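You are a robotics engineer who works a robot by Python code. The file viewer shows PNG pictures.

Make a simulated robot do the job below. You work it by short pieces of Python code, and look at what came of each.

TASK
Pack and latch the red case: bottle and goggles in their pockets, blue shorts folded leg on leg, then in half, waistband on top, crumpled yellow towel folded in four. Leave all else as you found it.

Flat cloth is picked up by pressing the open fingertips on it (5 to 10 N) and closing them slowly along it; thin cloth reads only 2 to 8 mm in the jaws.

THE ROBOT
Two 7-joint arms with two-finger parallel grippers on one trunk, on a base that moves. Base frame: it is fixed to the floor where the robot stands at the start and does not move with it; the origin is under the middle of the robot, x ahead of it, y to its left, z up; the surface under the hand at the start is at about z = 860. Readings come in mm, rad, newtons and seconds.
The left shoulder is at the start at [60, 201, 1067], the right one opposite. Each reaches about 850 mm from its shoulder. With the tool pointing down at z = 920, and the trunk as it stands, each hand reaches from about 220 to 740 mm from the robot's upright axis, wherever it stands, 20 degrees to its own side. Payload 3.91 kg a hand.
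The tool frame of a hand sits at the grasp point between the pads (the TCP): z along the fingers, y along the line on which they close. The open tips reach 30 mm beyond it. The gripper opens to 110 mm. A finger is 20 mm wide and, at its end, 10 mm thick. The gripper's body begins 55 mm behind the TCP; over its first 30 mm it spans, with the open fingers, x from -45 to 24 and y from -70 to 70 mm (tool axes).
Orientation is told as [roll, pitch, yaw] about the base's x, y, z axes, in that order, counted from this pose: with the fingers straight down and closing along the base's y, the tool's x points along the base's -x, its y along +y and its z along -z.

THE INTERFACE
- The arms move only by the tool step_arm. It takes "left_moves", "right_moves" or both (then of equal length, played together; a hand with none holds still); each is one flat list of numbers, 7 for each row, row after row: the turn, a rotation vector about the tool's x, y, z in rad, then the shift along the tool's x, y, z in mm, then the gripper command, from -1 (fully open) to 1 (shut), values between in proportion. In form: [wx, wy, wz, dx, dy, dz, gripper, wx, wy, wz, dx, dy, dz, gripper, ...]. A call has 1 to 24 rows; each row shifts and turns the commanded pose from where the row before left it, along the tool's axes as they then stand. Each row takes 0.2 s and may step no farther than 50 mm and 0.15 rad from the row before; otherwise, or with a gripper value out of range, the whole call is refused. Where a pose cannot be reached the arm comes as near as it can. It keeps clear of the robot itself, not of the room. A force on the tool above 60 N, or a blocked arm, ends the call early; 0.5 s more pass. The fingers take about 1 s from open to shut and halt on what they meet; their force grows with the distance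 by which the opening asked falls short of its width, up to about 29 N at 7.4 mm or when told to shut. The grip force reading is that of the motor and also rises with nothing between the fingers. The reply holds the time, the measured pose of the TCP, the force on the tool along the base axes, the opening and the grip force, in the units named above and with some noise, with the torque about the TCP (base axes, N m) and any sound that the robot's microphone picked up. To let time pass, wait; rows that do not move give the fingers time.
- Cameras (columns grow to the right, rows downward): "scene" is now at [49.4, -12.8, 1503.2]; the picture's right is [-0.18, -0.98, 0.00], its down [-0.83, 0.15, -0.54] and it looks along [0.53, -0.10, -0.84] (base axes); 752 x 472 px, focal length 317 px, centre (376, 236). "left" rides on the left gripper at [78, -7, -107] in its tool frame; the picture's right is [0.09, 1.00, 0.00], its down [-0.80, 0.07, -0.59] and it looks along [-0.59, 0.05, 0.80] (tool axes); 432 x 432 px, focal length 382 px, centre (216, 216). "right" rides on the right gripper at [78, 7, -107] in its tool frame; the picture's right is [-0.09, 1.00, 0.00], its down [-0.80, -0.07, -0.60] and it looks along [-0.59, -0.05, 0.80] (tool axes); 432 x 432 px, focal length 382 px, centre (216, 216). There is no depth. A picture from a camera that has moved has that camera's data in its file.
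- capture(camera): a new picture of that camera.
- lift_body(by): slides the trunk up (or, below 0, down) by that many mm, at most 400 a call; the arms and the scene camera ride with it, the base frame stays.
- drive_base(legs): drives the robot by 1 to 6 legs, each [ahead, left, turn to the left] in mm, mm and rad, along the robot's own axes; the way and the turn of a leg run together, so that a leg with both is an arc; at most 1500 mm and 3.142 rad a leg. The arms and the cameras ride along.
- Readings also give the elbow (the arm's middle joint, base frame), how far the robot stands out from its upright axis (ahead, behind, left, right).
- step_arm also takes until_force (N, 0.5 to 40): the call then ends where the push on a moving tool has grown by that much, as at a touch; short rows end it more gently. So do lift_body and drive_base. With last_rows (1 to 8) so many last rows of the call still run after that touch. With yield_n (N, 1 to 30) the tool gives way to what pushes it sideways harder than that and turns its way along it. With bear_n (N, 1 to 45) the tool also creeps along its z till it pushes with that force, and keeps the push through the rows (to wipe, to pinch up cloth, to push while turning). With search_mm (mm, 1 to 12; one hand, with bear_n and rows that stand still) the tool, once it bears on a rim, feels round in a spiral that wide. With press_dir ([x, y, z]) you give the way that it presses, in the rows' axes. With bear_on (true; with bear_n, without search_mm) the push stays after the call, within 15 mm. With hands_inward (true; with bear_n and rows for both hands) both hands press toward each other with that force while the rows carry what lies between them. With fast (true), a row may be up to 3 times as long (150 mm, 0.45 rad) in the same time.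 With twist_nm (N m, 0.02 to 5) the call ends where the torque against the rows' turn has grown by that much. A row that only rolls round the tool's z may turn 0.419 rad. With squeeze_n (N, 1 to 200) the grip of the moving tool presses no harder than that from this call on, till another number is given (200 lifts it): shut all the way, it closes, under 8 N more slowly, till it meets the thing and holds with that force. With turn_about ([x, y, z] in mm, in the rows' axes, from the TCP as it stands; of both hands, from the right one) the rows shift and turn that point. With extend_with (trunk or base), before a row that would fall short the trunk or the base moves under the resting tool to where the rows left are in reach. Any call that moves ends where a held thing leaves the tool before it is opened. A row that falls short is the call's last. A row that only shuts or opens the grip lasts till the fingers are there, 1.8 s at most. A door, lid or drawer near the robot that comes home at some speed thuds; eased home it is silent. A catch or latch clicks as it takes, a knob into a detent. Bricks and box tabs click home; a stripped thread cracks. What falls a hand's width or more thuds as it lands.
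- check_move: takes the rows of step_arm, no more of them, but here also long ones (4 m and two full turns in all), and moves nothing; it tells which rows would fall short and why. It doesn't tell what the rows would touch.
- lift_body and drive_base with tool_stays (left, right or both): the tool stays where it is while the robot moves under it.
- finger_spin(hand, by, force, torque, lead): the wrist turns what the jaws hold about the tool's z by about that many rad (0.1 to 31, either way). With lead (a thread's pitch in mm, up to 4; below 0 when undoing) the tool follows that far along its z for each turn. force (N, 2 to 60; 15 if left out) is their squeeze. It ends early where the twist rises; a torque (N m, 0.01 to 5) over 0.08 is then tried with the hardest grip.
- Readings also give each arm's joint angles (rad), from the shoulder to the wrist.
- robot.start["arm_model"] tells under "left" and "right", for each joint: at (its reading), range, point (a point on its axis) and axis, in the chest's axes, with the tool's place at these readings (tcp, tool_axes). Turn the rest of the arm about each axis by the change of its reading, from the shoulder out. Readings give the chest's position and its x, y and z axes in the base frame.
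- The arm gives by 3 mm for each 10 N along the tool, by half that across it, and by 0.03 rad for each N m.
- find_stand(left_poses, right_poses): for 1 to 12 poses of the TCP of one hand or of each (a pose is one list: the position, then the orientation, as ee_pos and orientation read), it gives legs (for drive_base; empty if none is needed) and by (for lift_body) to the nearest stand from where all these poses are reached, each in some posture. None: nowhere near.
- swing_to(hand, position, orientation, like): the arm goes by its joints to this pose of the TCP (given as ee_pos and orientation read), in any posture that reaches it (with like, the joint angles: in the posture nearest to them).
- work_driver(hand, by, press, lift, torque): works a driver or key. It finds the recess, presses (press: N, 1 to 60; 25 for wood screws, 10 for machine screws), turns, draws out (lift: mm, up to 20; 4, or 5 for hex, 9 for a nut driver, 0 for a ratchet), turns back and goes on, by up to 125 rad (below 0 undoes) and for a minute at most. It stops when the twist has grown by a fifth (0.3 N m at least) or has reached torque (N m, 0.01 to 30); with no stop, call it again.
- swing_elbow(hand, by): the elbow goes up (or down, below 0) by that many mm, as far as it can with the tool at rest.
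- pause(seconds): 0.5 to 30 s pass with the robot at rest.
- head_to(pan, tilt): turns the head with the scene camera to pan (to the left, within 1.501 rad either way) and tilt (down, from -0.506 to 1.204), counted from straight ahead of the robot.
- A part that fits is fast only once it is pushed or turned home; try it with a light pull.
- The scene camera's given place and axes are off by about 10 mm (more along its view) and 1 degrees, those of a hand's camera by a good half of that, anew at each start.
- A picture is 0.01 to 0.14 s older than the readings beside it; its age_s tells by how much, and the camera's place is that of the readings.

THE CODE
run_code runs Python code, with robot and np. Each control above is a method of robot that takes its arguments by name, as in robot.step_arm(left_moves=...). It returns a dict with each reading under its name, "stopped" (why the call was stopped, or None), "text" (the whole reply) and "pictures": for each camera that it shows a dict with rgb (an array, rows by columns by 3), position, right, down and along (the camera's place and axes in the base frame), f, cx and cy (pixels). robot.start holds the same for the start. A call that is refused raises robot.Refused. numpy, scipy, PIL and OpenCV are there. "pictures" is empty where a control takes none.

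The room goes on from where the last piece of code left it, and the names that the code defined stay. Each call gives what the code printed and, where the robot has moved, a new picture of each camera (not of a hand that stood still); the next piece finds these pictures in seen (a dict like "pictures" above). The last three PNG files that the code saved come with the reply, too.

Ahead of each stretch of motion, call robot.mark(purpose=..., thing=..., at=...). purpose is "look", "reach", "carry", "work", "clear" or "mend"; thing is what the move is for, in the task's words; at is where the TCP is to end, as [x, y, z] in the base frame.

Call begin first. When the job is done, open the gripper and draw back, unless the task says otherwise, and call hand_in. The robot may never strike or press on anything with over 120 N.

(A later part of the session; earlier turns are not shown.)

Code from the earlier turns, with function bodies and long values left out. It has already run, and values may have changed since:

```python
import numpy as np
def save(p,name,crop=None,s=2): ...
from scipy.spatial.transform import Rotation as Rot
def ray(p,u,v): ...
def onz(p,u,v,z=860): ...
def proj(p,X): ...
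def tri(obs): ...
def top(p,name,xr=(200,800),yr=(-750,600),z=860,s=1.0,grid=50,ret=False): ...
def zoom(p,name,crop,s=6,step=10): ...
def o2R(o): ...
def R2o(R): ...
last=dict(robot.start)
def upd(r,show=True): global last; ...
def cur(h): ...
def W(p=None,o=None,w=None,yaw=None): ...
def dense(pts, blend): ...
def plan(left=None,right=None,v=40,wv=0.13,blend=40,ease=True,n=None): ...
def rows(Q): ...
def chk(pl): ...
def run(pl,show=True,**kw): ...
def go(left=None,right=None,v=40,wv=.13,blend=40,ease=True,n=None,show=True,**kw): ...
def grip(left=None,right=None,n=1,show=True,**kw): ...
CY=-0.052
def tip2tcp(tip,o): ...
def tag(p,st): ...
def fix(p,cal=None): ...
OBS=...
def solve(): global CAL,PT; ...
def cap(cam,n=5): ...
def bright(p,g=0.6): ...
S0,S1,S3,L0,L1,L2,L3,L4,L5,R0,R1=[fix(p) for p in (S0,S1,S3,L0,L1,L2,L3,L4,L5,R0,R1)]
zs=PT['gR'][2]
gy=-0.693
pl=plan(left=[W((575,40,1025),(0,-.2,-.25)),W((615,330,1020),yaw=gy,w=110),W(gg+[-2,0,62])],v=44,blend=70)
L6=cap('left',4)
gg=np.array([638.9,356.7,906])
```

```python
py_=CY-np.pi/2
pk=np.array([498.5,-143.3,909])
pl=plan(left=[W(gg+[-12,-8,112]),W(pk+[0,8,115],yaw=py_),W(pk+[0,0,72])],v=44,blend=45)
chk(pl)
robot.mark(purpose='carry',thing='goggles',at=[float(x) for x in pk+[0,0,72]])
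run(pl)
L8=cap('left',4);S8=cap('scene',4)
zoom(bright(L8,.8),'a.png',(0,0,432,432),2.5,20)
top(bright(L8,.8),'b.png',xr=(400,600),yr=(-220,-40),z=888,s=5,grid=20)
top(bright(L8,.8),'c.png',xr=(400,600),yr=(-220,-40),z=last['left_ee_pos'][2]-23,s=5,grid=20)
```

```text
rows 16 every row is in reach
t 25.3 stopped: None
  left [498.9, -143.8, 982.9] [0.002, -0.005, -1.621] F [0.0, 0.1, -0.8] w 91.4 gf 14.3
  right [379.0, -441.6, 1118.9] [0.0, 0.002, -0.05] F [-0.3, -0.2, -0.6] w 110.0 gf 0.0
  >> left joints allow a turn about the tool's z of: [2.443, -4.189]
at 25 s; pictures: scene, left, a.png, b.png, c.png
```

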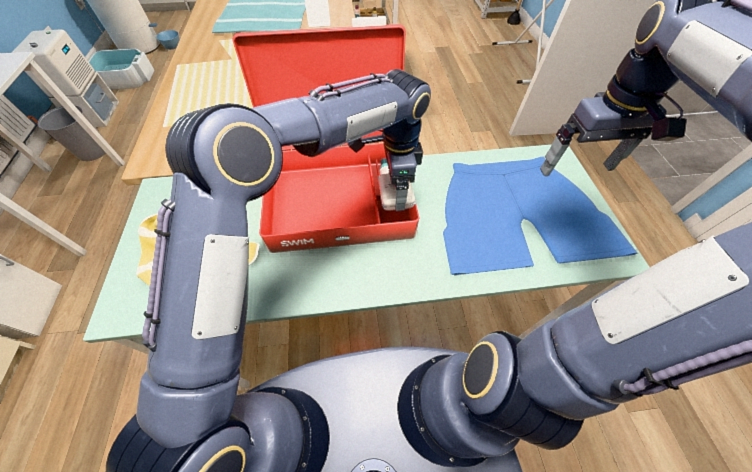

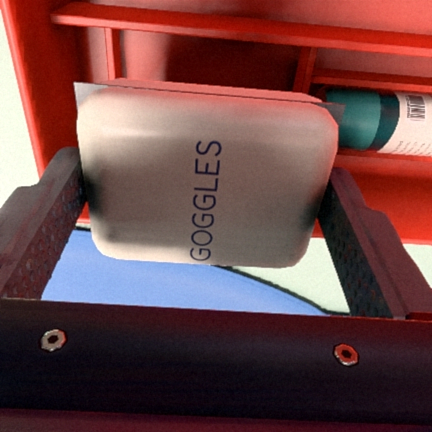

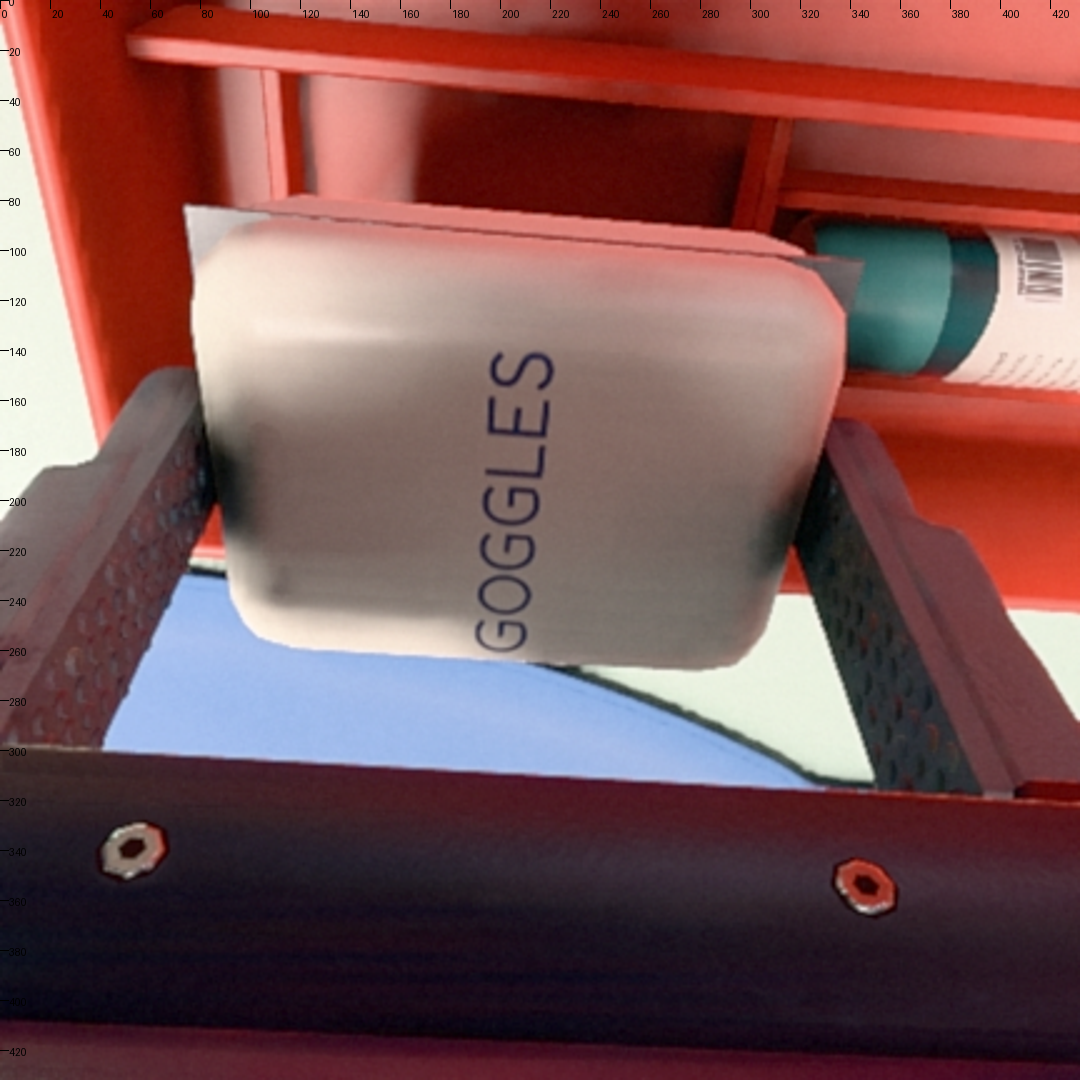

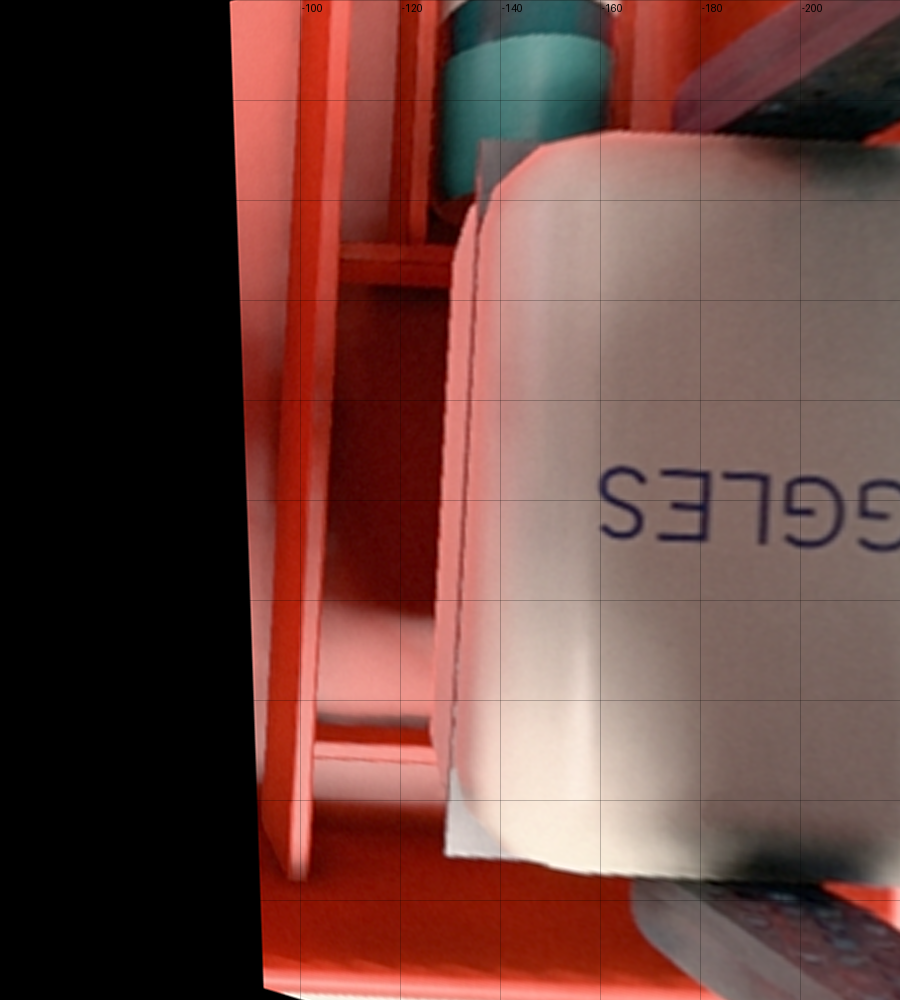

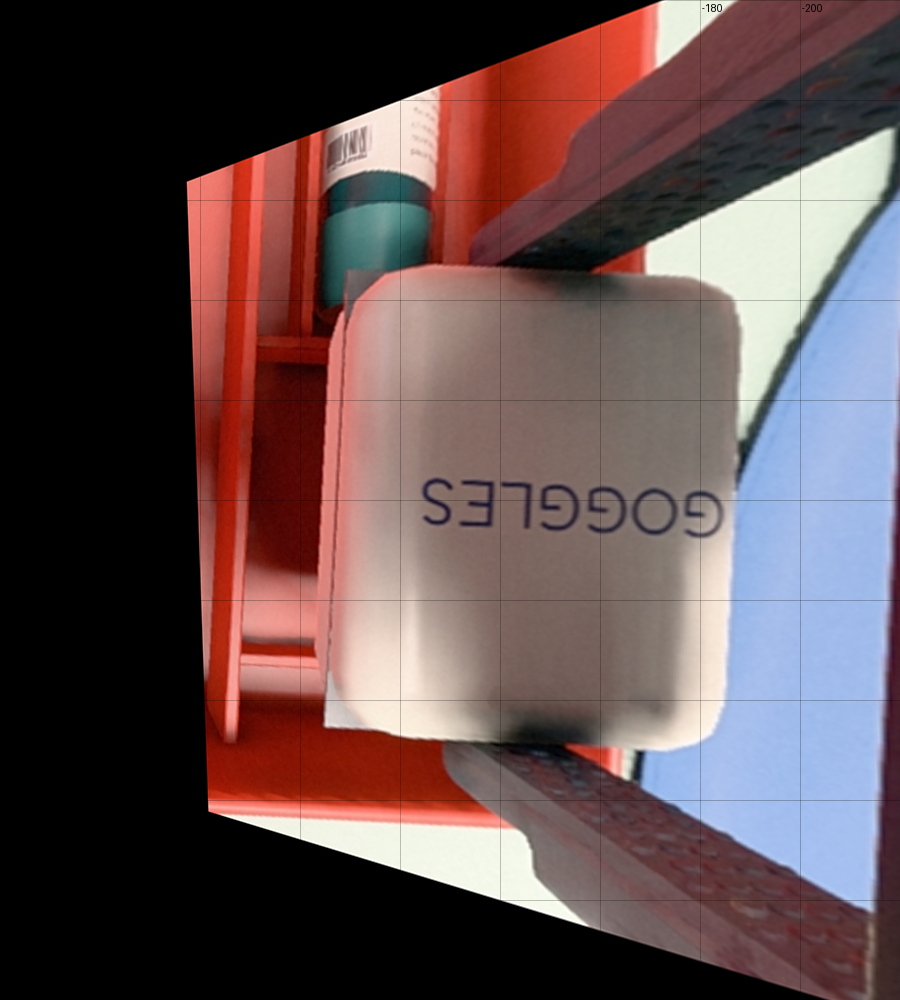

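```python
pk=np.array([498.5,-143.6,909])
robot.mark(purpose='carry',thing='goggles',at=[float(x) for x in pk])
go(left=[W(pk+[0,0,24],yaw=py_)],v=18,show=False)
go(left=[W(pk,yaw=py_)],v=4,ease=False,until_force=4)
```

```text
t 28.5 stopped: stopped in row 6 (left hand): the force on the tool changed by as much as was asked; the commanded pose now lies on the row's line, as far along as the tool got
  left [499.3, -143.8, 914.5] [0.005, -0.002, -1.63] F [0.1, -0.3, -0.2] w 91.4 gf 13.7
  right [379.1, -441.6, 1118.9] [0.0, 0.002, -0.05] F [-0.3, 0.3, 0.0] w 110.0 gf 0.1
  >> left joints allow a turn about the tool's z of: [2.443, -4.363] | stopped in row 6 (left hand): the force on the tool changed by as much as was asked; the commanded pose now lies on the row's line, as far along as the tool got
at 28 s; pictures: scene, left
```

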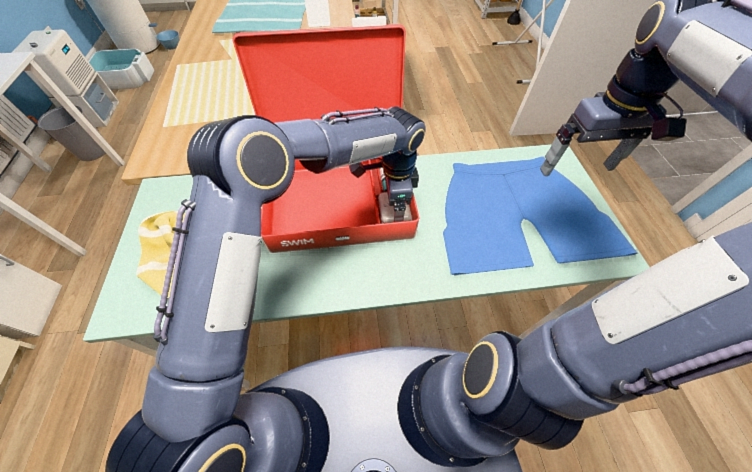

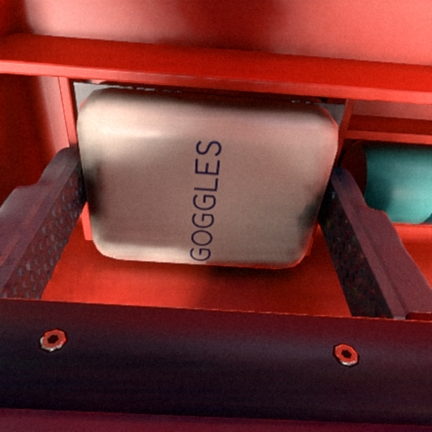

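```python
p0=cur('left')[:3]
robot.mark(purpose='clear',thing='goggles',at=[float(x) for x in p0+[0,0,100]])
grip(left=98,squeeze_n=16)
go(left=[W(p0+[0,0,100])],v=32)
L9=cap('left',4);S9=cap('scene',6)
print(last['stands out'],last['left_elbow'],last['right_elbow'])
zoom(S9,'a.png',(480,220,700,380),6)
zoom(S0,'b.png',(70,300,290,420),6)
```

```text
t 29.0 stopped: None
  left [498.3, -144.3, 914.9] [-0.004, 0.0, -1.63] F [-0.7, 0.3, 0.5] w 98.5 gf 0.0
  right [378.9, -441.6, 1119.0] [0.0, 0.002, -0.05] F [-0.1, 0.1, 0.0] w 110.0 gf 0.0
  >> left joints allow a turn about the tool's z of: [2.443, -4.363]
t 30.4 stopped: None
  left [499.7, -143.6, 1014.5] [-0.004, 0.0, -1.63] F [-0.1, -0.1, -0.3] w 98.5 gf 0.0
  right [379.1, -441.6, 1118.9] [0.0, 0.002, -0.05] F [0.0, 0.5, 0.2] w 110.0 gf 0.1
  >> left joints allow a turn about the tool's z of: [2.443, -4.189]
[560.0, 290.0, 300.0, 510.0] [307.0, 99.0, 1273.0] [89.0, -331.0, 1377.0]
at 30 s; pictures: scene, left, a.png, b.png
```

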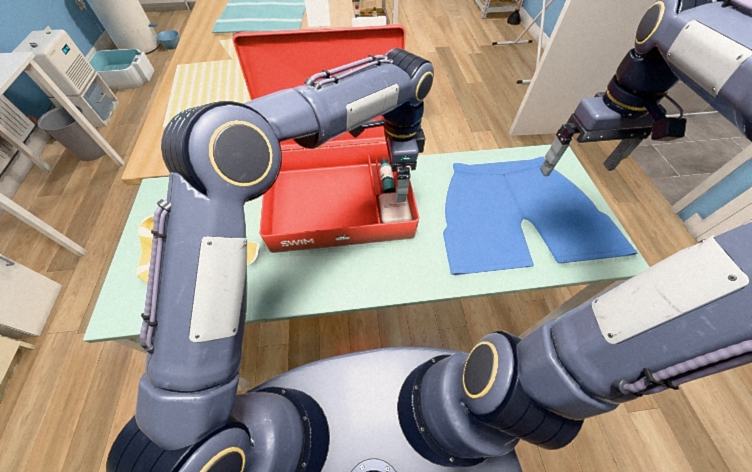

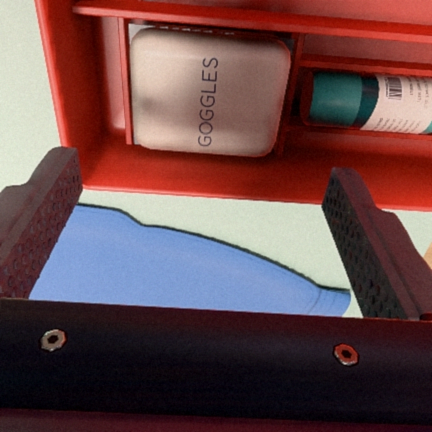

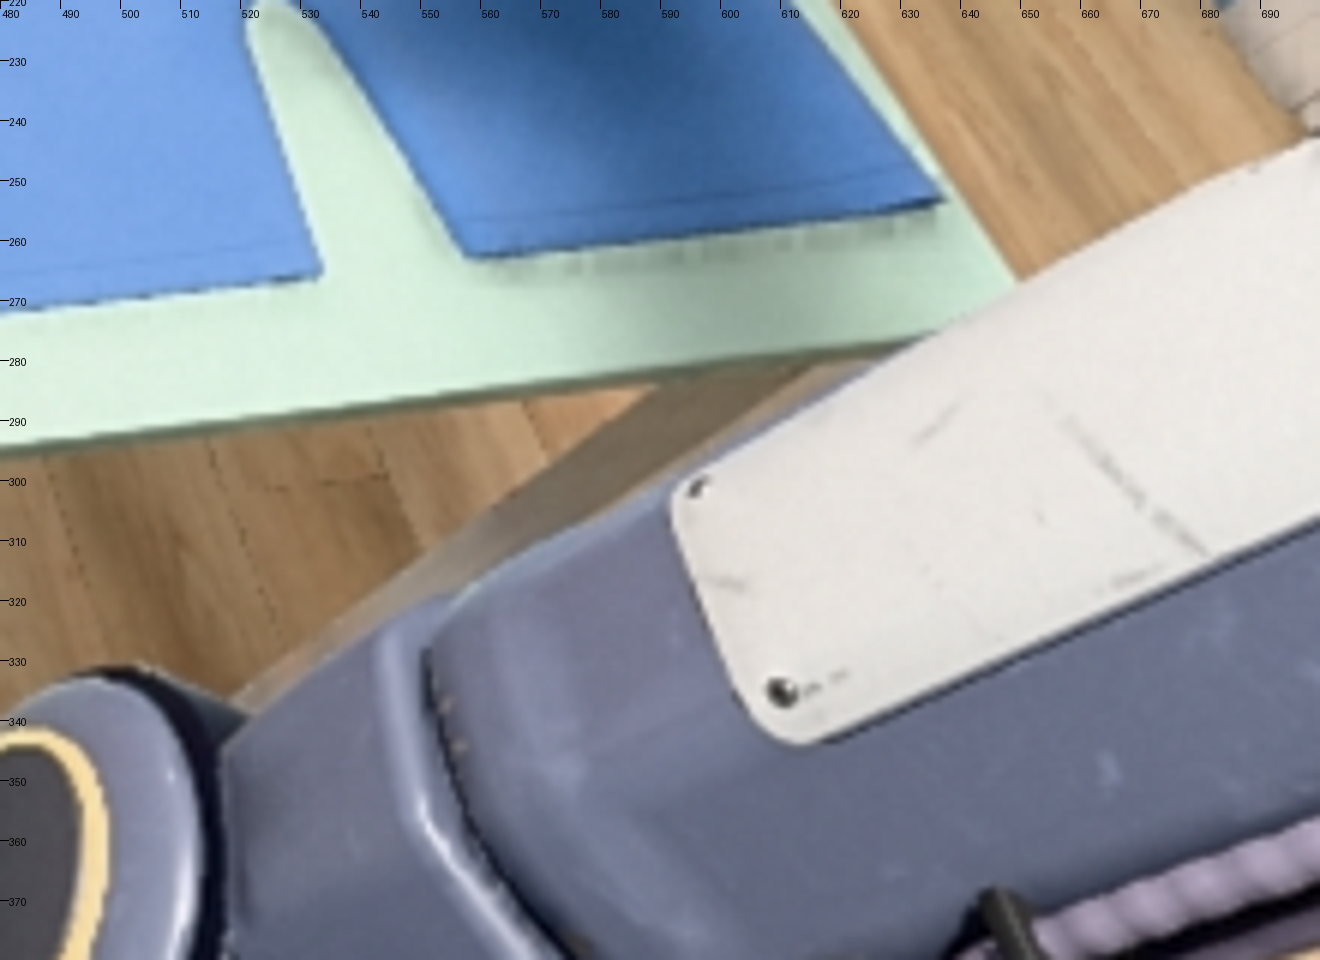

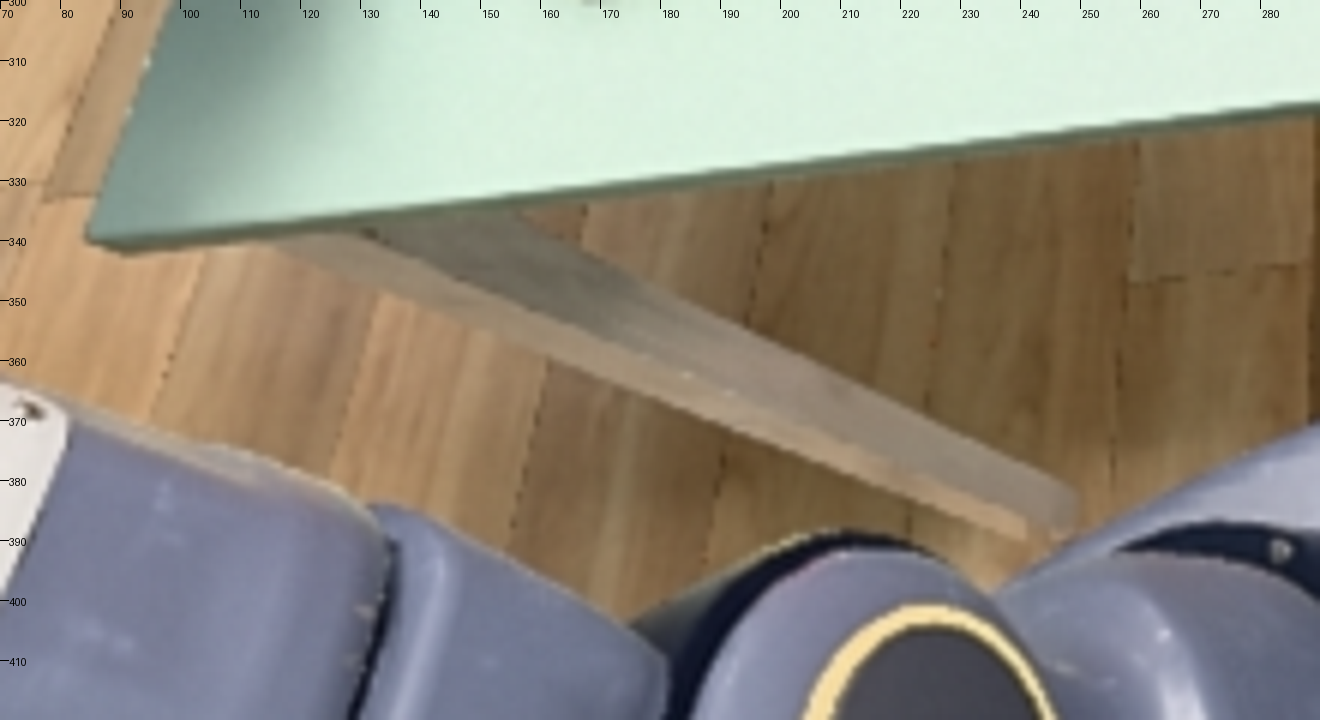

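```python
print('left foot',[onz(S0,u,v,0).round(0) for u,v in [(249,389.5),(249.7,382.5),(240,389.5)]])
print('table',[onz(S0,u,v,860).round(0) for u,v in [(84,339.5),(143.5,177.8),(653,273.5)]],onz(R1,57,299,860).round(0))
for u,v in [(588,284),(616,281)]:
    print([onz(S9,u,v,z).round(0) for z in (830,800,770,740,700)])
SH={'wbL':(453.3,163.7),'wbR':(543.7,157.3),'T':(504.2,175),'crotch':(524.3,218.3),'hLo':(451.7,274.3),'hLi':(533.7,265.5),'hRi':(557.7,262.8),'hRo':(637.5,253.3),'nL':(447.2,226.5),'nR':(598,210.5),'nL2':(443.5,232),'nR2':(608,215.5)}
SH={k:onz(S1,*v,866) for k,v in SH.items()}
for k in SH: print(k,SH[k].round(1))
top(S9,'a.png',xr=(230,720),yr=(-740,-180),z=866,s=2.2)
zoom(L9,'b.png',(60,190,380,330),4,20)
```

```text
left foot [array([316., 482.,   0.]), array([344., 480.,   0.]), array([323., 520.,   0.])]
table [array([305., 525., 860.]), array([741., 504., 860.]), array([ 244., -688.,  860.])] [ 678. -712.  860.]
[array([ 254., -553.,  830.]), array([ 264., -577.,  800.]), array([ 273., -601.,  770.]), array([ 283., -625.,  740.]), array([ 296., -657.,  700.])]
[array([ 250., -621.,  830.]), array([ 259., -648.,  800.]), array([ 269., -676.,  770.]), array([ 278., -703.,  740.]), array([ 291., -739.,  700.])]
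wbL [ 647.4 -344.5  866. ]
wbR [ 629. -609.  866.]
T [ 582.3 -469.5  866. ]
crotch [ 434.3 -461.5  866. ]
hLo [ 316.4 -235.9  866. ]
hLi [ 305.9 -426.2  866. ]
hRi [ 303.1 -483.4  866. ]
hRo [ 294.7 -679.5  866. ]
nL [ 442.8 -264.1  866. ]
nR [ 425.7 -657.5  866. ]
nL2 [ 428.7 -250.5  866. ]
nR2 [ 406.9 -673.7  866. ]
at 30 s; pictures: a.png, b.png
```

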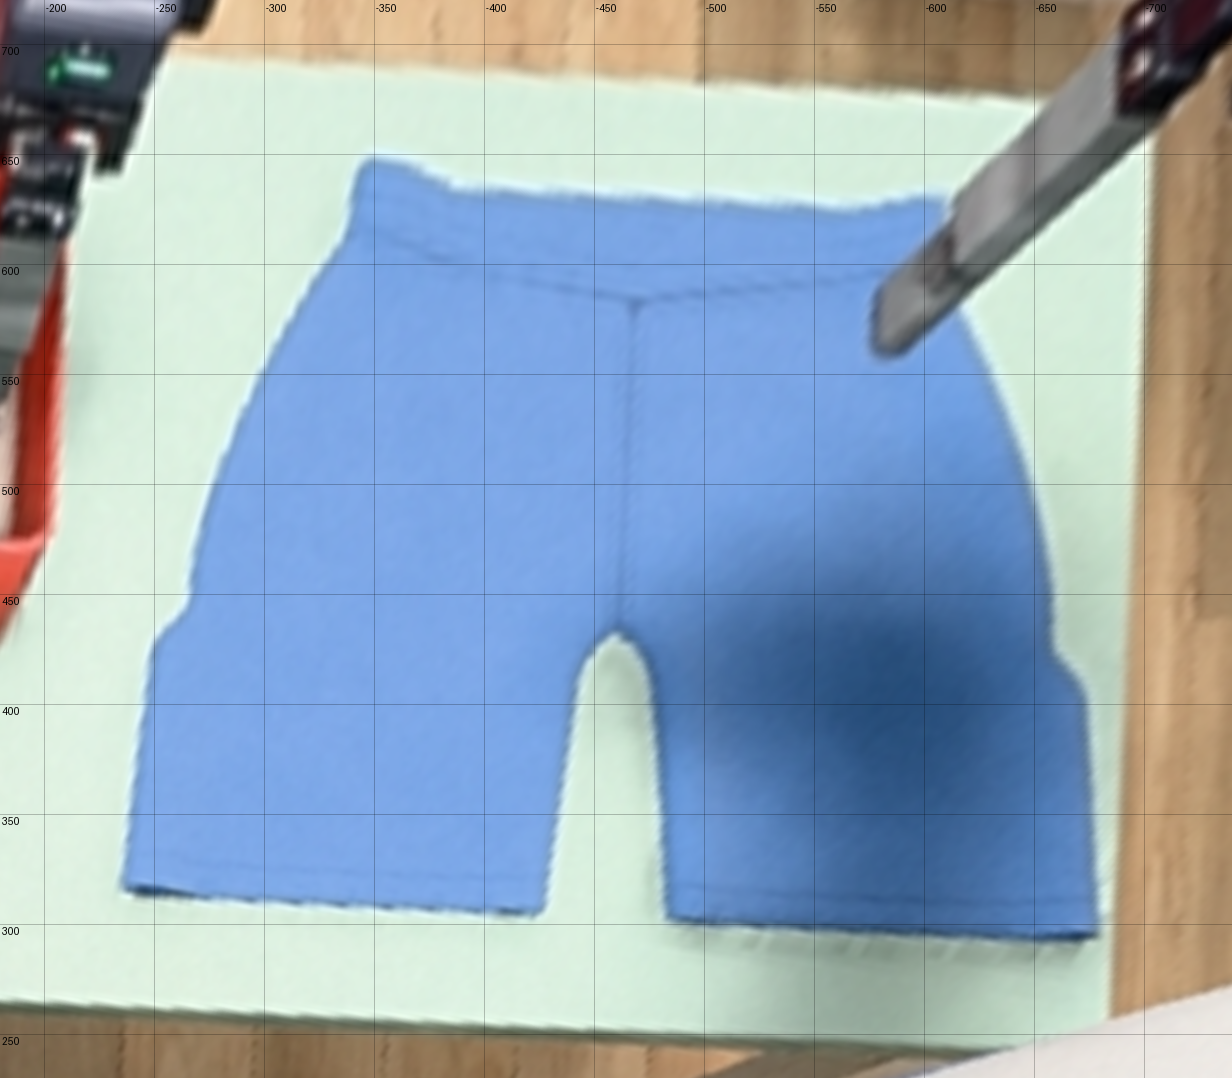

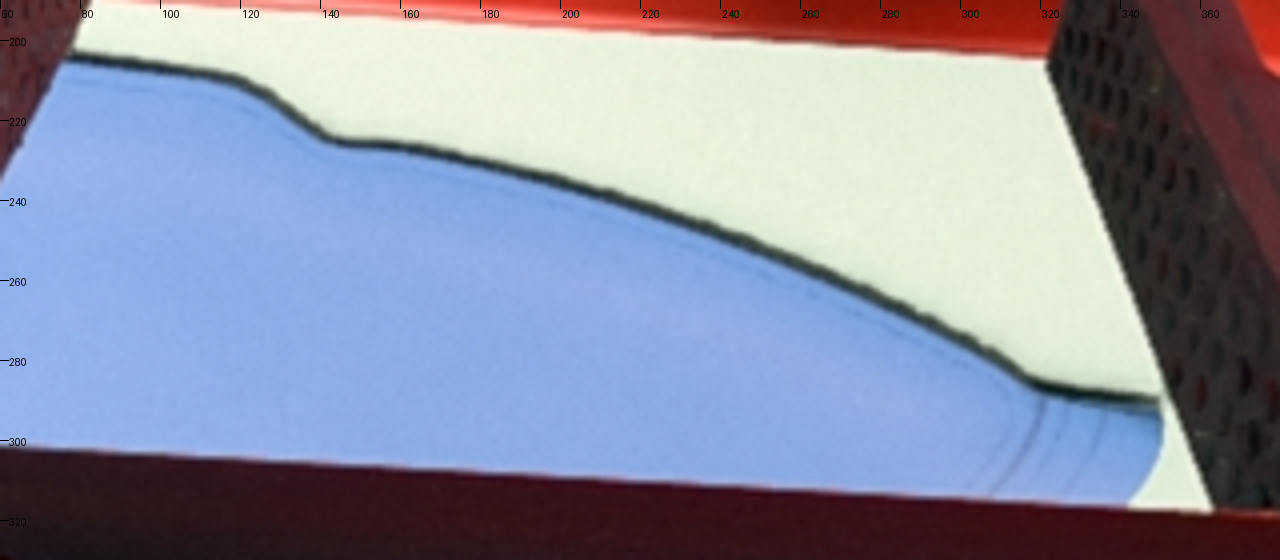

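```python
th=-0.053
U=np.array([np.cos(th),np.sin(th),0]);V=np.array([-np.sin(th),np.cos(th),0]);Z=np.array([0,0,1.])
O=np.array([434,-461.5,0])
def uv(u,v,z): return O+u*U+v*V+z*Z
for k in SH: print(k,round((SH[k]-O)@U,1),round((SH[k]-O)@V,1),end=' | ')
print()
def test(stand,left=None,right=None,quiet=False):
    # left/right: lists of (tcp, ori, w) in world; checked as if the base stood at stand
    bx,by,bt=stand;cx,cy,ct=last['robot x, y, heading']
    Rz=Rot.from_euler('z',ct-bt).as_matrix()
    a={}
    for h,L in (('left',left),('right',right)):
        if L is None: continue
        Q=[cur(h)]
        for p,o,w in L:
            q=Rz@(np.array(p,float)-[bx,by,0])+[cx,cy,0]
            Q.append(np.r_[q,o[0],o[1],o[2]+ct-bt,w])
        a[h+'_moves']=[float(x) for x in rows(np.array(Q)).ravel()]
    try: t=robot.check_move(**a)['text']
    except robot.Refused as e: t='REFUSED '+str(e)
    if not quiet: print(stand,t[:420])
    return t
def arc(u,r0,r1,sgn,tilt,n=6,h=.75,z0=864,z1=878):
    out=[]
    for t in np.linspace(0,1,n+1):
        r=r0+(r1-r0)*t
        tip=uv(u,-sgn*r*np.cos(np.pi*t),z0+(z1-z0)*t+h*r*np.sin(np.pi*t))
        o=(-sgn*tilt*t,0,th)
        out.append((tip2tcp(tip,o),o,0))
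    return out
def withpre(L): return [(L[0][0]+[0,0,100],L[0][1],40)]+L
for stand in [(0,-345,0),(-30,-400,0),(0,-345,-.3),(0,-300,-.5),(0,-345,.2)]:
  for sgn in (1,-1):
    A=withpre(arc(185,105,85,sgn,.4));B=withpre(arc(-105,190,170,sgn,.4))
    print('sgn',sgn,'L far',end=' ');test(stand,A,B)
    print('sgn',sgn,'R far',end=' ');test(stand,B,A)
```

```text
wbL 206.9 128.1 | wbR 202.5 -136.9 | T 148.5 -0.2 | crotch 0.3 0.0 | hLo -129.4 219.0 | hLi -129.7 28.5 | hRi -129.5 -28.8 | hRo -127.5 -225.1 | nL -1.7 197.6 | nR 2.1 -196.2 | nL2 -16.5 210.4 | nR2 -15.8 -213.4 | 
sgn 1 L far (0, -345, 0) left hand would fall short: row 1, 2, 3, 4 (row 1: joint 4 at its end (1 is at the shoulder); short by 65.0 mm and 0.698 rad; another posture of the arm reaches the last pose; with extend_with the robot looks for a place from which the rows are in reach)
right hand would fall short: row 7 (row 7: the arm would meet the other arm; short by 34.0 mm and 0.035 rad; another posture of the arm reaches the last pose; with e
sgn 1 R far (0, -345, 0) left hand would fall short: row 1 (row 1: the arm would meet the other arm; short by 30.0 mm and 0.192 rad; another posture of the arm reaches the last pose; with extend_with the robot looks for a place from which the rows are in reach)
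right hand would fall short: row 1 (row 1: the arm would meet the other arm; short by 22.0 mm and 0.0 rad; the last pose is in reach with the trunk moved by -50.0 mm; with extend_with
sgn -1 L far (0, -345, 0) left hand would fall short: row 5, 6, 7, 8 (row 5: the arm would meet the other arm; short by 47.0 mm and 0.07 rad; no clear posture reaches the last pose from here; it does with the base 141.0 mm ahead and -141.0 to the left; with extend_with the robot looks for a place from which the rows are in reach)
right hand would fall short: row 4 (row 4: the arm would meet the other arm; short by 13.0 mm and 0.017 rad; anoth
sgn -1 R far (0, -345, 0) left hand would fall short: row 6, 7, 8 (row 6: the arm would meet the other arm; short by 59.0 mm and 0.052 rad; another posture of the arm reaches the last pose; with extend_with the robot looks for a place from which the rows are in reach)
sgn 1 L far (-30, -400, 0) left hand would fall short: row 1, 2, 3, 4 (row 1: joint 4 at its end (1 is at the shoulder); short by 61.0 mm and 0.628 rad; another posture of the arm reaches the last pose; with extend_with the robot looks for a place from which the rows are in reach)
right hand would fall short: row 7, 8 (row 7: the arm would meet the other arm; short by 49.0 mm and 0.035 rad; another posture of the arm reaches the last pose; wit
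sgn 1 R far (-30, -400, 0) left hand would fall short: row 1 (row 1: the arm would meet the other arm; short by 16.0 mm and 0.14 rad; another posture of the arm reaches the last pose; with extend_with the robot looks for a place from which the rows are in reach)
right hand would fall short: row 1, 7, 8 (row 1: the arm would meet the other arm; short by 14.0 mm and 0.0 rad; no clear posture reaches the last pose from here; it does with the base
sgn -1 L far (-30, -400, 0) left hand would fall short: row 3, 4, 5, 6, 7, 8 (row 3: the arm would meet the other arm; short by 38.0 mm and 0.052 rad; no clear posture reaches the last pose from here; it does with the base 200.0 mm ahead and 0.0 to the left; with extend_with the robot looks for a place from which the rows are in reach)
right hand would fall short: row 1, 2, 3 (row 1: the arm would meet the other arm; short by 46.0 mm and 0.0 ra
sgn -1 R far (-30, -400, 0) left hand would fall short: row 6, 7, 8 (row 6: the arm would meet the other arm; short by 49.0 mm and 0.035 rad; another posture of the arm reaches the last pose; with extend_with the robot looks for a place from which the rows are in reach)
sgn 1 L far (0, -345, -0.3) every row is in reach
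sgn 1 R far (0, -345, -0.3) left hand would fall short: row 1, 3 (row 1: the arm would meet the other arm; short by 52.0 mm and 0.82 rad; another posture of the arm reaches the last pose; with extend_with the robot looks for a place from which the rows are in reach)
right hand would fall short: row 1, 2, 3, 6, 7, 8 (row 1: the arm would meet the other arm; short by 229.0 mm and 0.14 rad; no clear posture reaches the last pose from here; it does
sgn -1 L far (0, -345, -0.3) left hand would fall short: row 7, 8 (row 7: joint 4 at its end (1 is at the shoulder); short by 31.0 mm and 0.052 rad; no clear posture reaches the last pose from here; it does with the base 100.0 mm ahead and 0.0 to the left; it does with the tool turned by [0.122, -0.471, -0.209] rad about the base axes; with extend_with the robot looks for a place from which the rows are in reach)
sgn -1 R far (0, -345, -0.3) left hand would fall short: row 5, 6, 7, 8 (row 5: the arm would meet the other arm; short by 15.0 mm and 0.017 rad; another posture of the arm reaches the last pose; with extend_with the robot looks for a place from which the rows are in reach)
right hand would fall short: row 1, 2 (row 1: joint 4 at its end (1 is at the shoulder); short by 24.0 mm and 0.017 rad; no clear posture reaches the last pose from here; it 
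sgn 1 L far (0, -300, -0.5) every row is in reach
sgn 1 R far (0, -300, -0.5) left hand would fall short: row 1 (row 1: the arm would meet the other arm; short by 33.0 mm and 1.187 rad; another posture of the arm reaches the last pose; with extend_with the robot looks for a place from which the rows are in reach)
right hand would fall short: row 1, 2, 3, 4, 5, 6, 7, 8 (row 1: the arm would meet the other arm; short by 347.0 mm and 0.297 rad; no clear posture reaches the last pose from here; it
sgn -1 L far (0, -300, -0.5) left hand would fall short: row 7, 8 (row 7: joint 4 at its end (1 is at the shoulder); short by 15.0 mm and 0.017 rad; no clear posture reaches the last pose from here; it does with the base 100.0 mm ahead and 0.0 to the left; it does with the tool turned by [0.209, -0.436, -0.209] rad about the base axes; with extend_with the robot looks for a place from which the rows are in reach)
sgn -1 R far (0, -300, -0.5) left hand would fall short: row 4, 5, 6, 7, 8 (row 4: the arm would meet the other arm; short by 19.0 mm and 0.017 rad; another posture of the arm reaches the last pose; with extend_with the robot looks for a place from which the rows are in reach)
right hand would fall short: row 1, 2, 3, 4, 5, 6, 7, 8 (row 1: joint 4 at its end (1 is at the shoulder); short by 60.0 mm and 0.035 rad; no clear posture reaches the las
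sgn 1 L far (0, -345, 0.2) left hand would fall short: row 1, 2, 3, 4, 5, 6 (row 1: joint 4 at its end (1 is at the shoulder); short by 118.0 mm and 0.75 rad; another posture of the arm reaches the last pose; with extend_with the robot looks for a place from which the rows are in reach)
right hand would fall short: row 6, 7, 8 (row 6: the arm would meet the other arm; short by 81.0 mm and 0.052 rad; another posture of the arm reaches the last 
sgn 1 R far (0, -345, 0.2) left hand would fall short: row 4, 5, 6 (row 4: the arm would meet the other arm; short by 59.0 mm and 0.052 rad; another posture of the arm reaches the last pose; with extend_with the robot looks for a place from which the rows are in reach)
right hand would fall short: row 1, 5 (row 1: the arm would meet the other arm; short by 24.0 mm and 0.017 rad; no clear posture reaches the last pose from here; it does with th
sgn -1 L far (0, -345, 0.2) left hand would fall short: row 1, 3, 4, 5, 6, 7, 8 (row 1: the arm would meet the other arm; short by 22.0 mm and 0.279 rad; no clear posture reaches the last pose from here; it does with the base 141.0 mm ahead and -141.0 to the left; with extend_with the robot looks for a place from which the rows are in reach)
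right hand would fall short: row 1 (row 1: the arm would meet the other arm; short by 85.0 mm and 0.035 
sgn -1 R far (0, -345, 0.2) left hand would fall short: row 6, 7, 8 (row 6: the arm would meet the other arm; short by 63.0 mm and 0.052 rad; no clear posture reaches the last pose from here; it does with the base 0.0 mm ahead and -100.0 to the left; it does with the tool turned by [-0.227, -0.122, -0.07] rad about the base axes; with extend_with the robot looks for a place from which the rows are in reach)
at 30 s; pictures: scene
```

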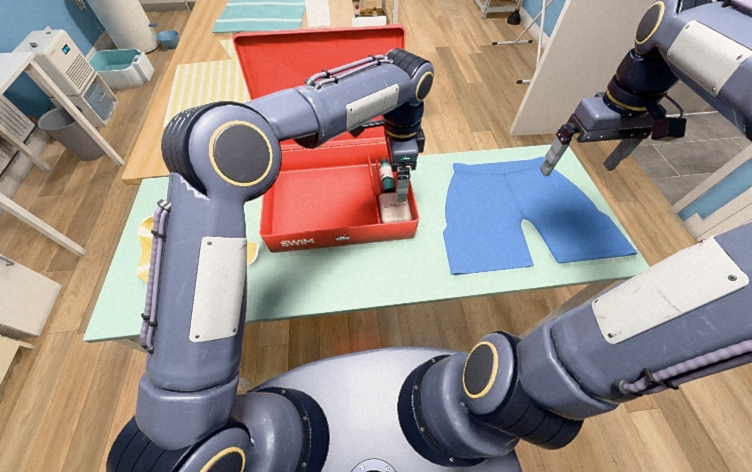

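```python
def leg_to(x,y,t):
    cx,cy,ct=last['robot x, y, heading']
    d=Rot.from_euler('z',-ct).as_matrix()[:2,:2]@[x-cx,y-cy];a=t-ct
    if abs(a)<1e-4: return [float(d[0]),float(d[1]),0.]
    Vm=np.array([[np.sin(a),-(1-np.cos(a))],[1-np.cos(a),np.sin(a)]])/a
    l=np.linalg.solve(Vm,d);return [float(l[0]),float(l[1]),float(a)]
stand=(0,-345,-.42)
A=withpre(arc(185,105,85,1,.5));B=withpre(arc(-105,190,170,1,.5))
t=test(stand,A,B)
lg=leg_to(*stand);print(lg)
if 'every row' in t:
    robot.mark(purpose='reach',thing='blue shorts',at=[398.,-680.,1014.])
    upd(robot.drive_base(legs=[lg]))
    upd(robot.head_to(pan=0.3,tilt=1.0),False)
    print(last['robot x, y, heading'],last['stands out'])
    S10=cap('scene',6);L10=cap('left',3);R10=cap('right',3)
    top(S10,'a.png',xr=(230,720),yr=(-740,-180),z=866,s=2.2)
```

```text
(0, -345, -0.42) right hand would fall short: row 7, 8 (row 7: the arm would meet the other arm; short by 6.0 mm and 0.0 rad; another posture of the arm reaches the last pose; with extend_with the robot looks for a place from which the rows are in reach)
[72.28042302009592, -340.5676808495236, -0.42]
at 30 s; pictures: scene
```

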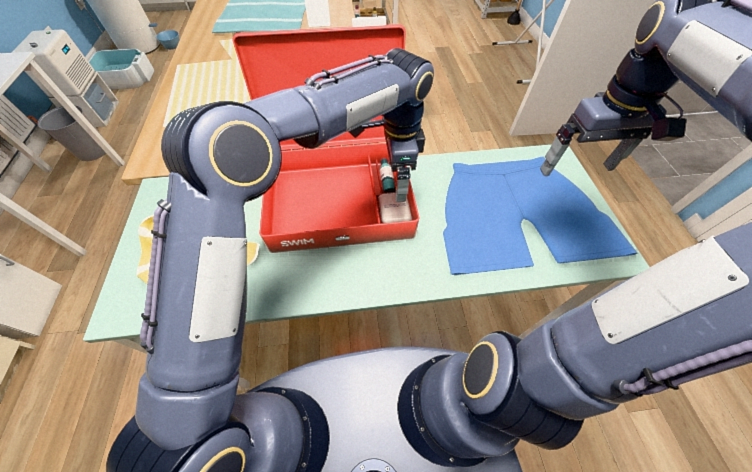

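```python
import re
for stand in [(0,-320,-.3),(0,-300,-.35),(0,-280,-.45),(0,-250,-.5),(-20,-300,-.45),(0,-300,-.25),(-20,-330,-.35),(0,-220,-.6)]:
    A=withpre(arc(185,110,90,1,.5));B=withpre(arc(-105,198,185,1,.5))
    A.append((A[-1][0]+[0,35,60],A[-1][1],40));B.append((B[-1][0]+[0,35,60],B[-1][1],40))
    t=test(stand,A,B,quiet=True)
    print(stand,[l[:125] for l in t.split('\n')])
```

```text
(0, -320, -0.3) ['left hand would fall short: row 1, 2 (row 1: joint 4 at its end (1 is at the shoulder); short by 32.0 mm and 0.332 rad; anoth']
(0, -300, -0.35) ['left hand would fall short: row 1, 2 (row 1: joint 4 at its end (1 is at the shoulder); short by 36.0 mm and 0.349 rad; anoth']
(0, -280, -0.45) ['left hand would fall short: row 1, 2 (row 1: joint 4 at its end (1 is at the shoulder); short by 28.0 mm and 0.244 rad; anoth']
(0, -250, -0.5) ['left hand would fall short: row 1, 2, 3 (row 1: joint 4 at its end (1 is at the shoulder); short by 48.0 mm and 0.401 rad; an']
(-20, -300, -0.45) ['left hand would fall short: row 1, 2 (row 1: joint 4 at its end (1 is at the shoulder); short by 31.0 mm and 0.244 rad; anoth', 'right hand would fall short: row 9 (row 9: the arm would meet the other arm; short by 4.0 mm and 0.0 rad; the last pose is in']
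(0, -300, -0.25) ['left hand would fall short: row 1, 2, 3 (row 1: joint 4 at its end (1 is at the shoulder); short by 57.0 mm and 0.611 rad; an']
(-20, -330, -0.35) ['left hand would fall short: row 1, 2 (row 1: joint 4 at its end (1 is at the shoulder); short by 33.0 mm and 0.262 rad; anoth', 'right hand would fall short: row 9 (row 9: the arm would meet the other arm; short by 54.0 mm and 0.0 rad; the last pose is i']
(0, -220, -0.6) ['left hand would fall short: row 1, 2, 3 (row 1: joint 4 at its end (1 is at the shoulder); short by 51.0 mm and 0.401 rad; an']
at 30 s; pictures: scene
```

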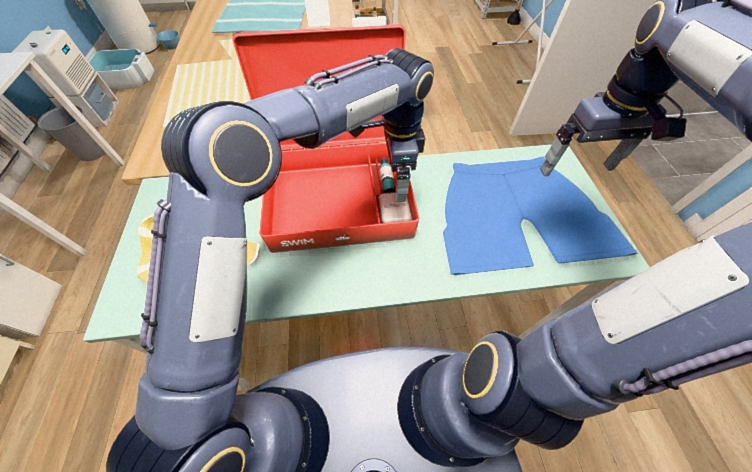

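```python
for stand in [(25,-320,-.4),(25,-330,-.35),(25,-310,-.45),(25,-340,-.3),(25,-340,-.4),(10,-330,-.42),(30,-290,-.5)]:
    A=withpre(arc(185,110,90,1,.5));B=withpre(arc(-105,198,185,1,.5))
    A.append((A[-1][0]+[0,35,60],A[-1][1],40));B.append((B[-1][0]+[0,35,60],B[-1][1],40))
    t=test(stand,A,B,quiet=True)
    print(stand,[l[:125] for l in t.split('\n')])
```

```text
(25, -320, -0.4) ['right hand would fall short: row 9 (row 9: the arm would meet the other arm; short by 64.0 mm and 0.0 rad; the last pose is i']
(25, -330, -0.35) ['right hand would fall short: row 9 (row 9: the arm would meet the other arm; short by 45.0 mm and 0.0 rad; the last pose is i']
(25, -310, -0.45) ['right hand would fall short: row 9 (row 9: the arm would meet the other arm; short by 45.0 mm and 0.0 rad; the last pose is i']
(25, -340, -0.3) ['right hand would fall short: row 9 (row 9: the arm would meet the other arm; short by 51.0 mm and 0.0 rad; the last pose is i']
(25, -340, -0.4) ['right hand would fall short: row 8, 9 (row 8: the arm would meet the other arm; short by 31.0 mm and 0.035 rad; the last pose']
(10, -330, -0.42) ['right hand would fall short: row 9 (row 9: the arm would meet the other arm; short by 62.0 mm and 0.0 rad; the last pose is i']
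(30, -290, -0.5) ['right hand would fall short: row 8, 9 (row 8: the arm would meet the other arm; short by 34.0 mm and 0.035 rad; the last pose']
at 30 s; pictures: scene
```

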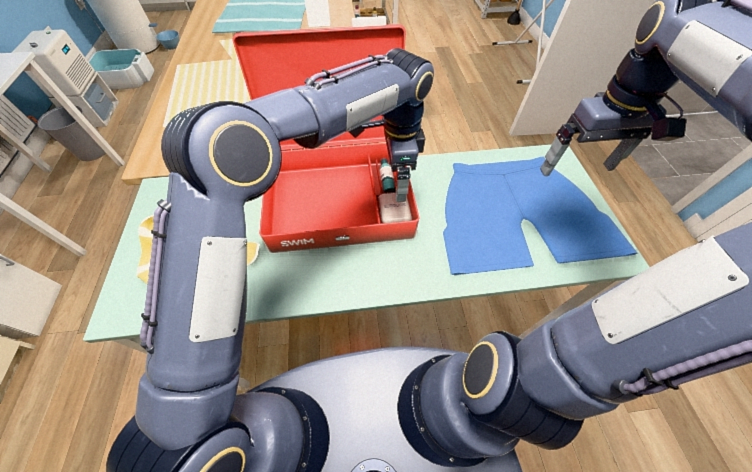

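```python
stand=(20,-325,-.36)
A=withpre(arc(185,110,90,1,.5));B=withpre(arc(-105,198,185,1,.4))
A.append((A[-1][0]+[0,35,60],(0,0,th),40));B.append((B[-1][0]+[0,25,40],(0,0,th),40))
t=test(stand,A,B)
lg=leg_to(*stand);print(lg)
if 'every row' in t:
    robot.mark(purpose='reach',thing='blue shorts',at=[437.,-635.,1014.])
    upd(robot.drive_base(legs=[lg]))
    upd(robot.head_to(pan=0.22,tilt=1.0),False)
    print(last['robot x, y, heading'],last['stands out'])
    S10=cap('scene',6);L10=cap('left',3);R10=cap('right',3)
    top(S10,'a.png',xr=(230,720),yr=(-740,-180),z=866,s=2.2)
```

```text
(20, -325, -0.36) every row is in reach
[78.09477901571461, -318.5299008891705, -0.36]
t 36.8 stopped: stopped in leg 1: the robot was blocked (the scanner: something stands in the base's way); the commanded pose is now the measured one
  left [453.6, -591.7, 1014.1] [-0.004, 0.0, -1.949] F [0.3, -0.1, -0.1] w 98.5 gf 0.1
  right [245.3, -837.0, 1119.0] [0.0, 0.002, -0.372] F [0.2, -0.3, -0.3] w 110.0 gf 0.1
  >> the trunk leant on something, up to 8 N | stops so far: 1 | stopped in leg 1: the robot was blocked (the scanner: something stands in the base's way); the commanded pose is now the measured one
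[25.2, -299.9, -0.32] [560.0, 290.0, 300.0, 510.0]
at 38 s; pictures: scene, right, left, a.png
```

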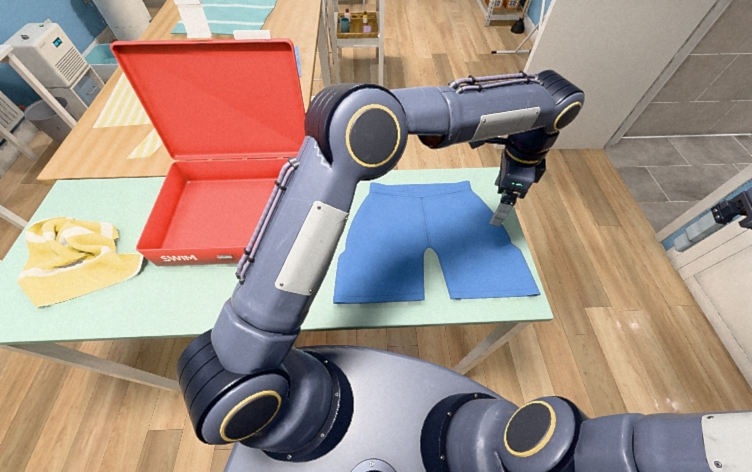

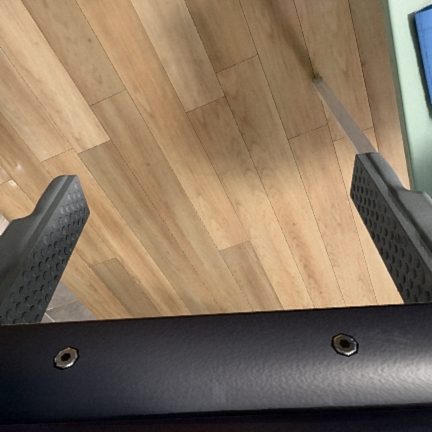

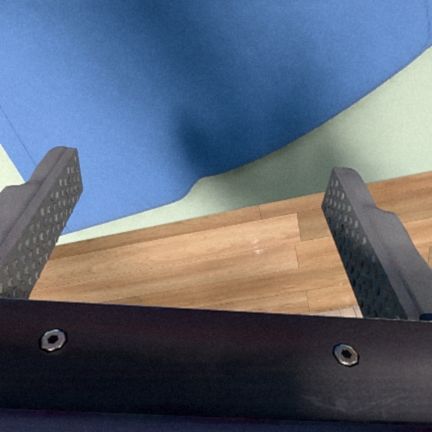

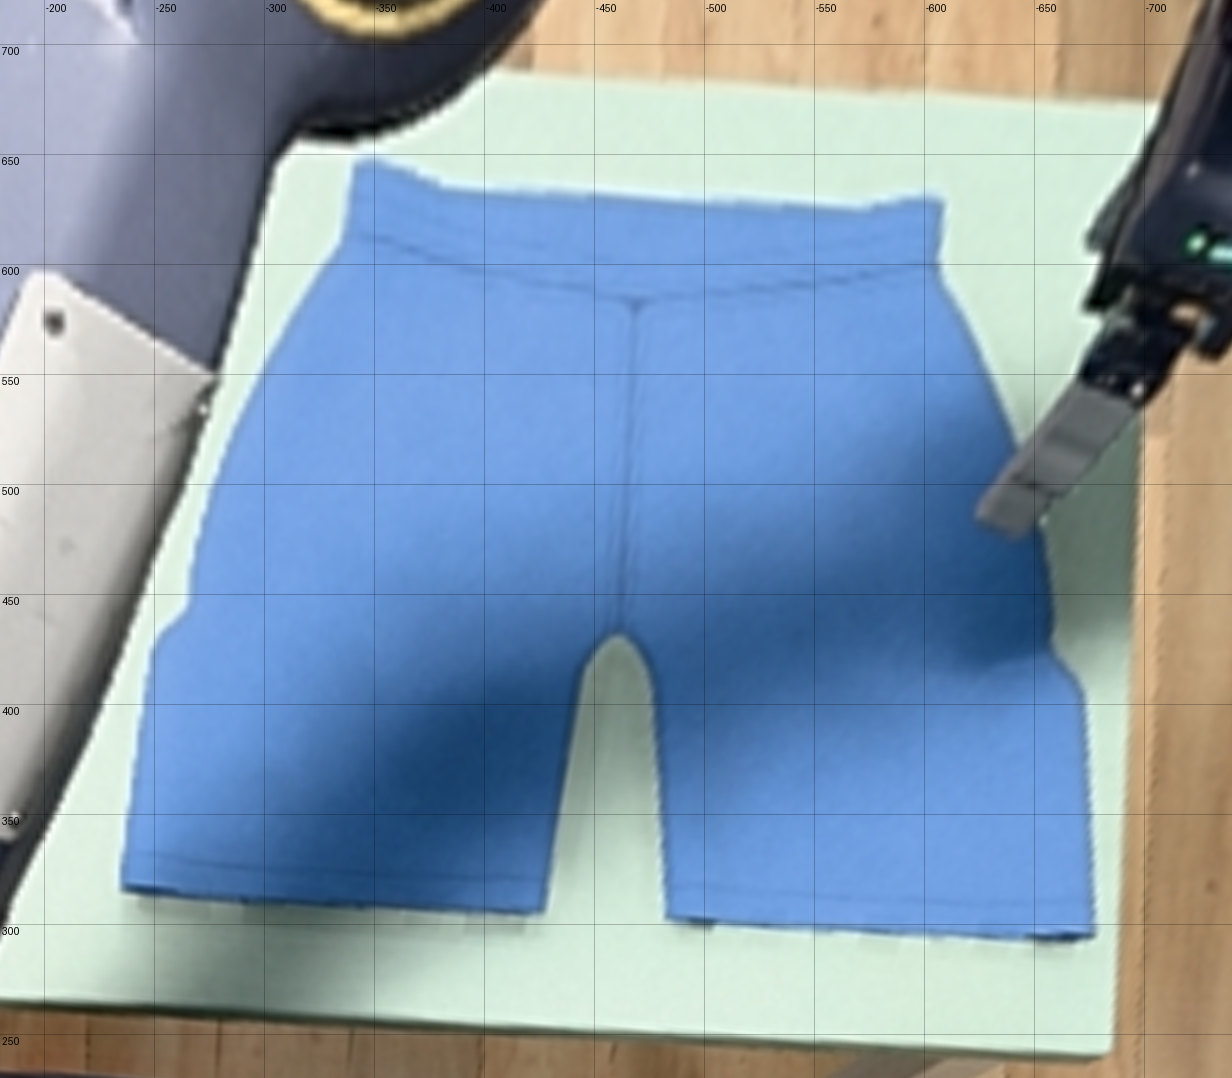

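```python
here=tuple(last['robot x, y, heading'])
print('leg foot',[onz(S10,u,v,0).round(0) for u,v in [(452,371),(465,375)]])
def arc2(u,r0,r1,tilt,pitch,n=6,h=.75,z0=864,z1=878):
    out=[]
    for t in np.linspace(0,1,n+1):
        r=r0+(r1-r0)*t
        tip=uv(u,-r*np.cos(np.pi*t),z0+(z1-z0)*t+h*r*np.sin(np.pi*t))
        o=(-tilt*t,pitch,th)
        out.append((tip2tcp(tip,o),o,0))
    return out
for pit in (0,-.1,-.2):
    A=withpre(arc2(185,110,90,.5,pit));B=withpre(arc2(-105,198,185,.4,0))
    A.append((A[-1][0]+[0,35,60],(0,pit,th),40));B.append((B[-1][0]+[0,25,40],(0,0,th),40))
    print(pit,end=' ');test(here,A,B)
print(onz(S10,378,182.5,866))
top(L10,'a.png',xr=(270,620),yr=(-720,-480),z=866,s=3,grid=20)
```

```text
leg foot [array([ 294., -666.,    0.]), array([ 272., -720.,    0.])]
0 (25.2, -299.9, -0.32) left hand would fall short: row 1, 2 (row 1: joint 4 at its end (1 is at the shoulder); short by 22.0 mm and 0.244 rad; another posture of the arm reaches the last pose; with extend_with the robot looks for a place from which the rows are in reach)
-0.1 (25.2, -299.9, -0.32) every row is in reach
-0.2 (25.2, -299.9, -0.32) every row is in reach
[ 645.774 -361.989  866.   ]
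at 38 s; pictures: scene, a.png
```

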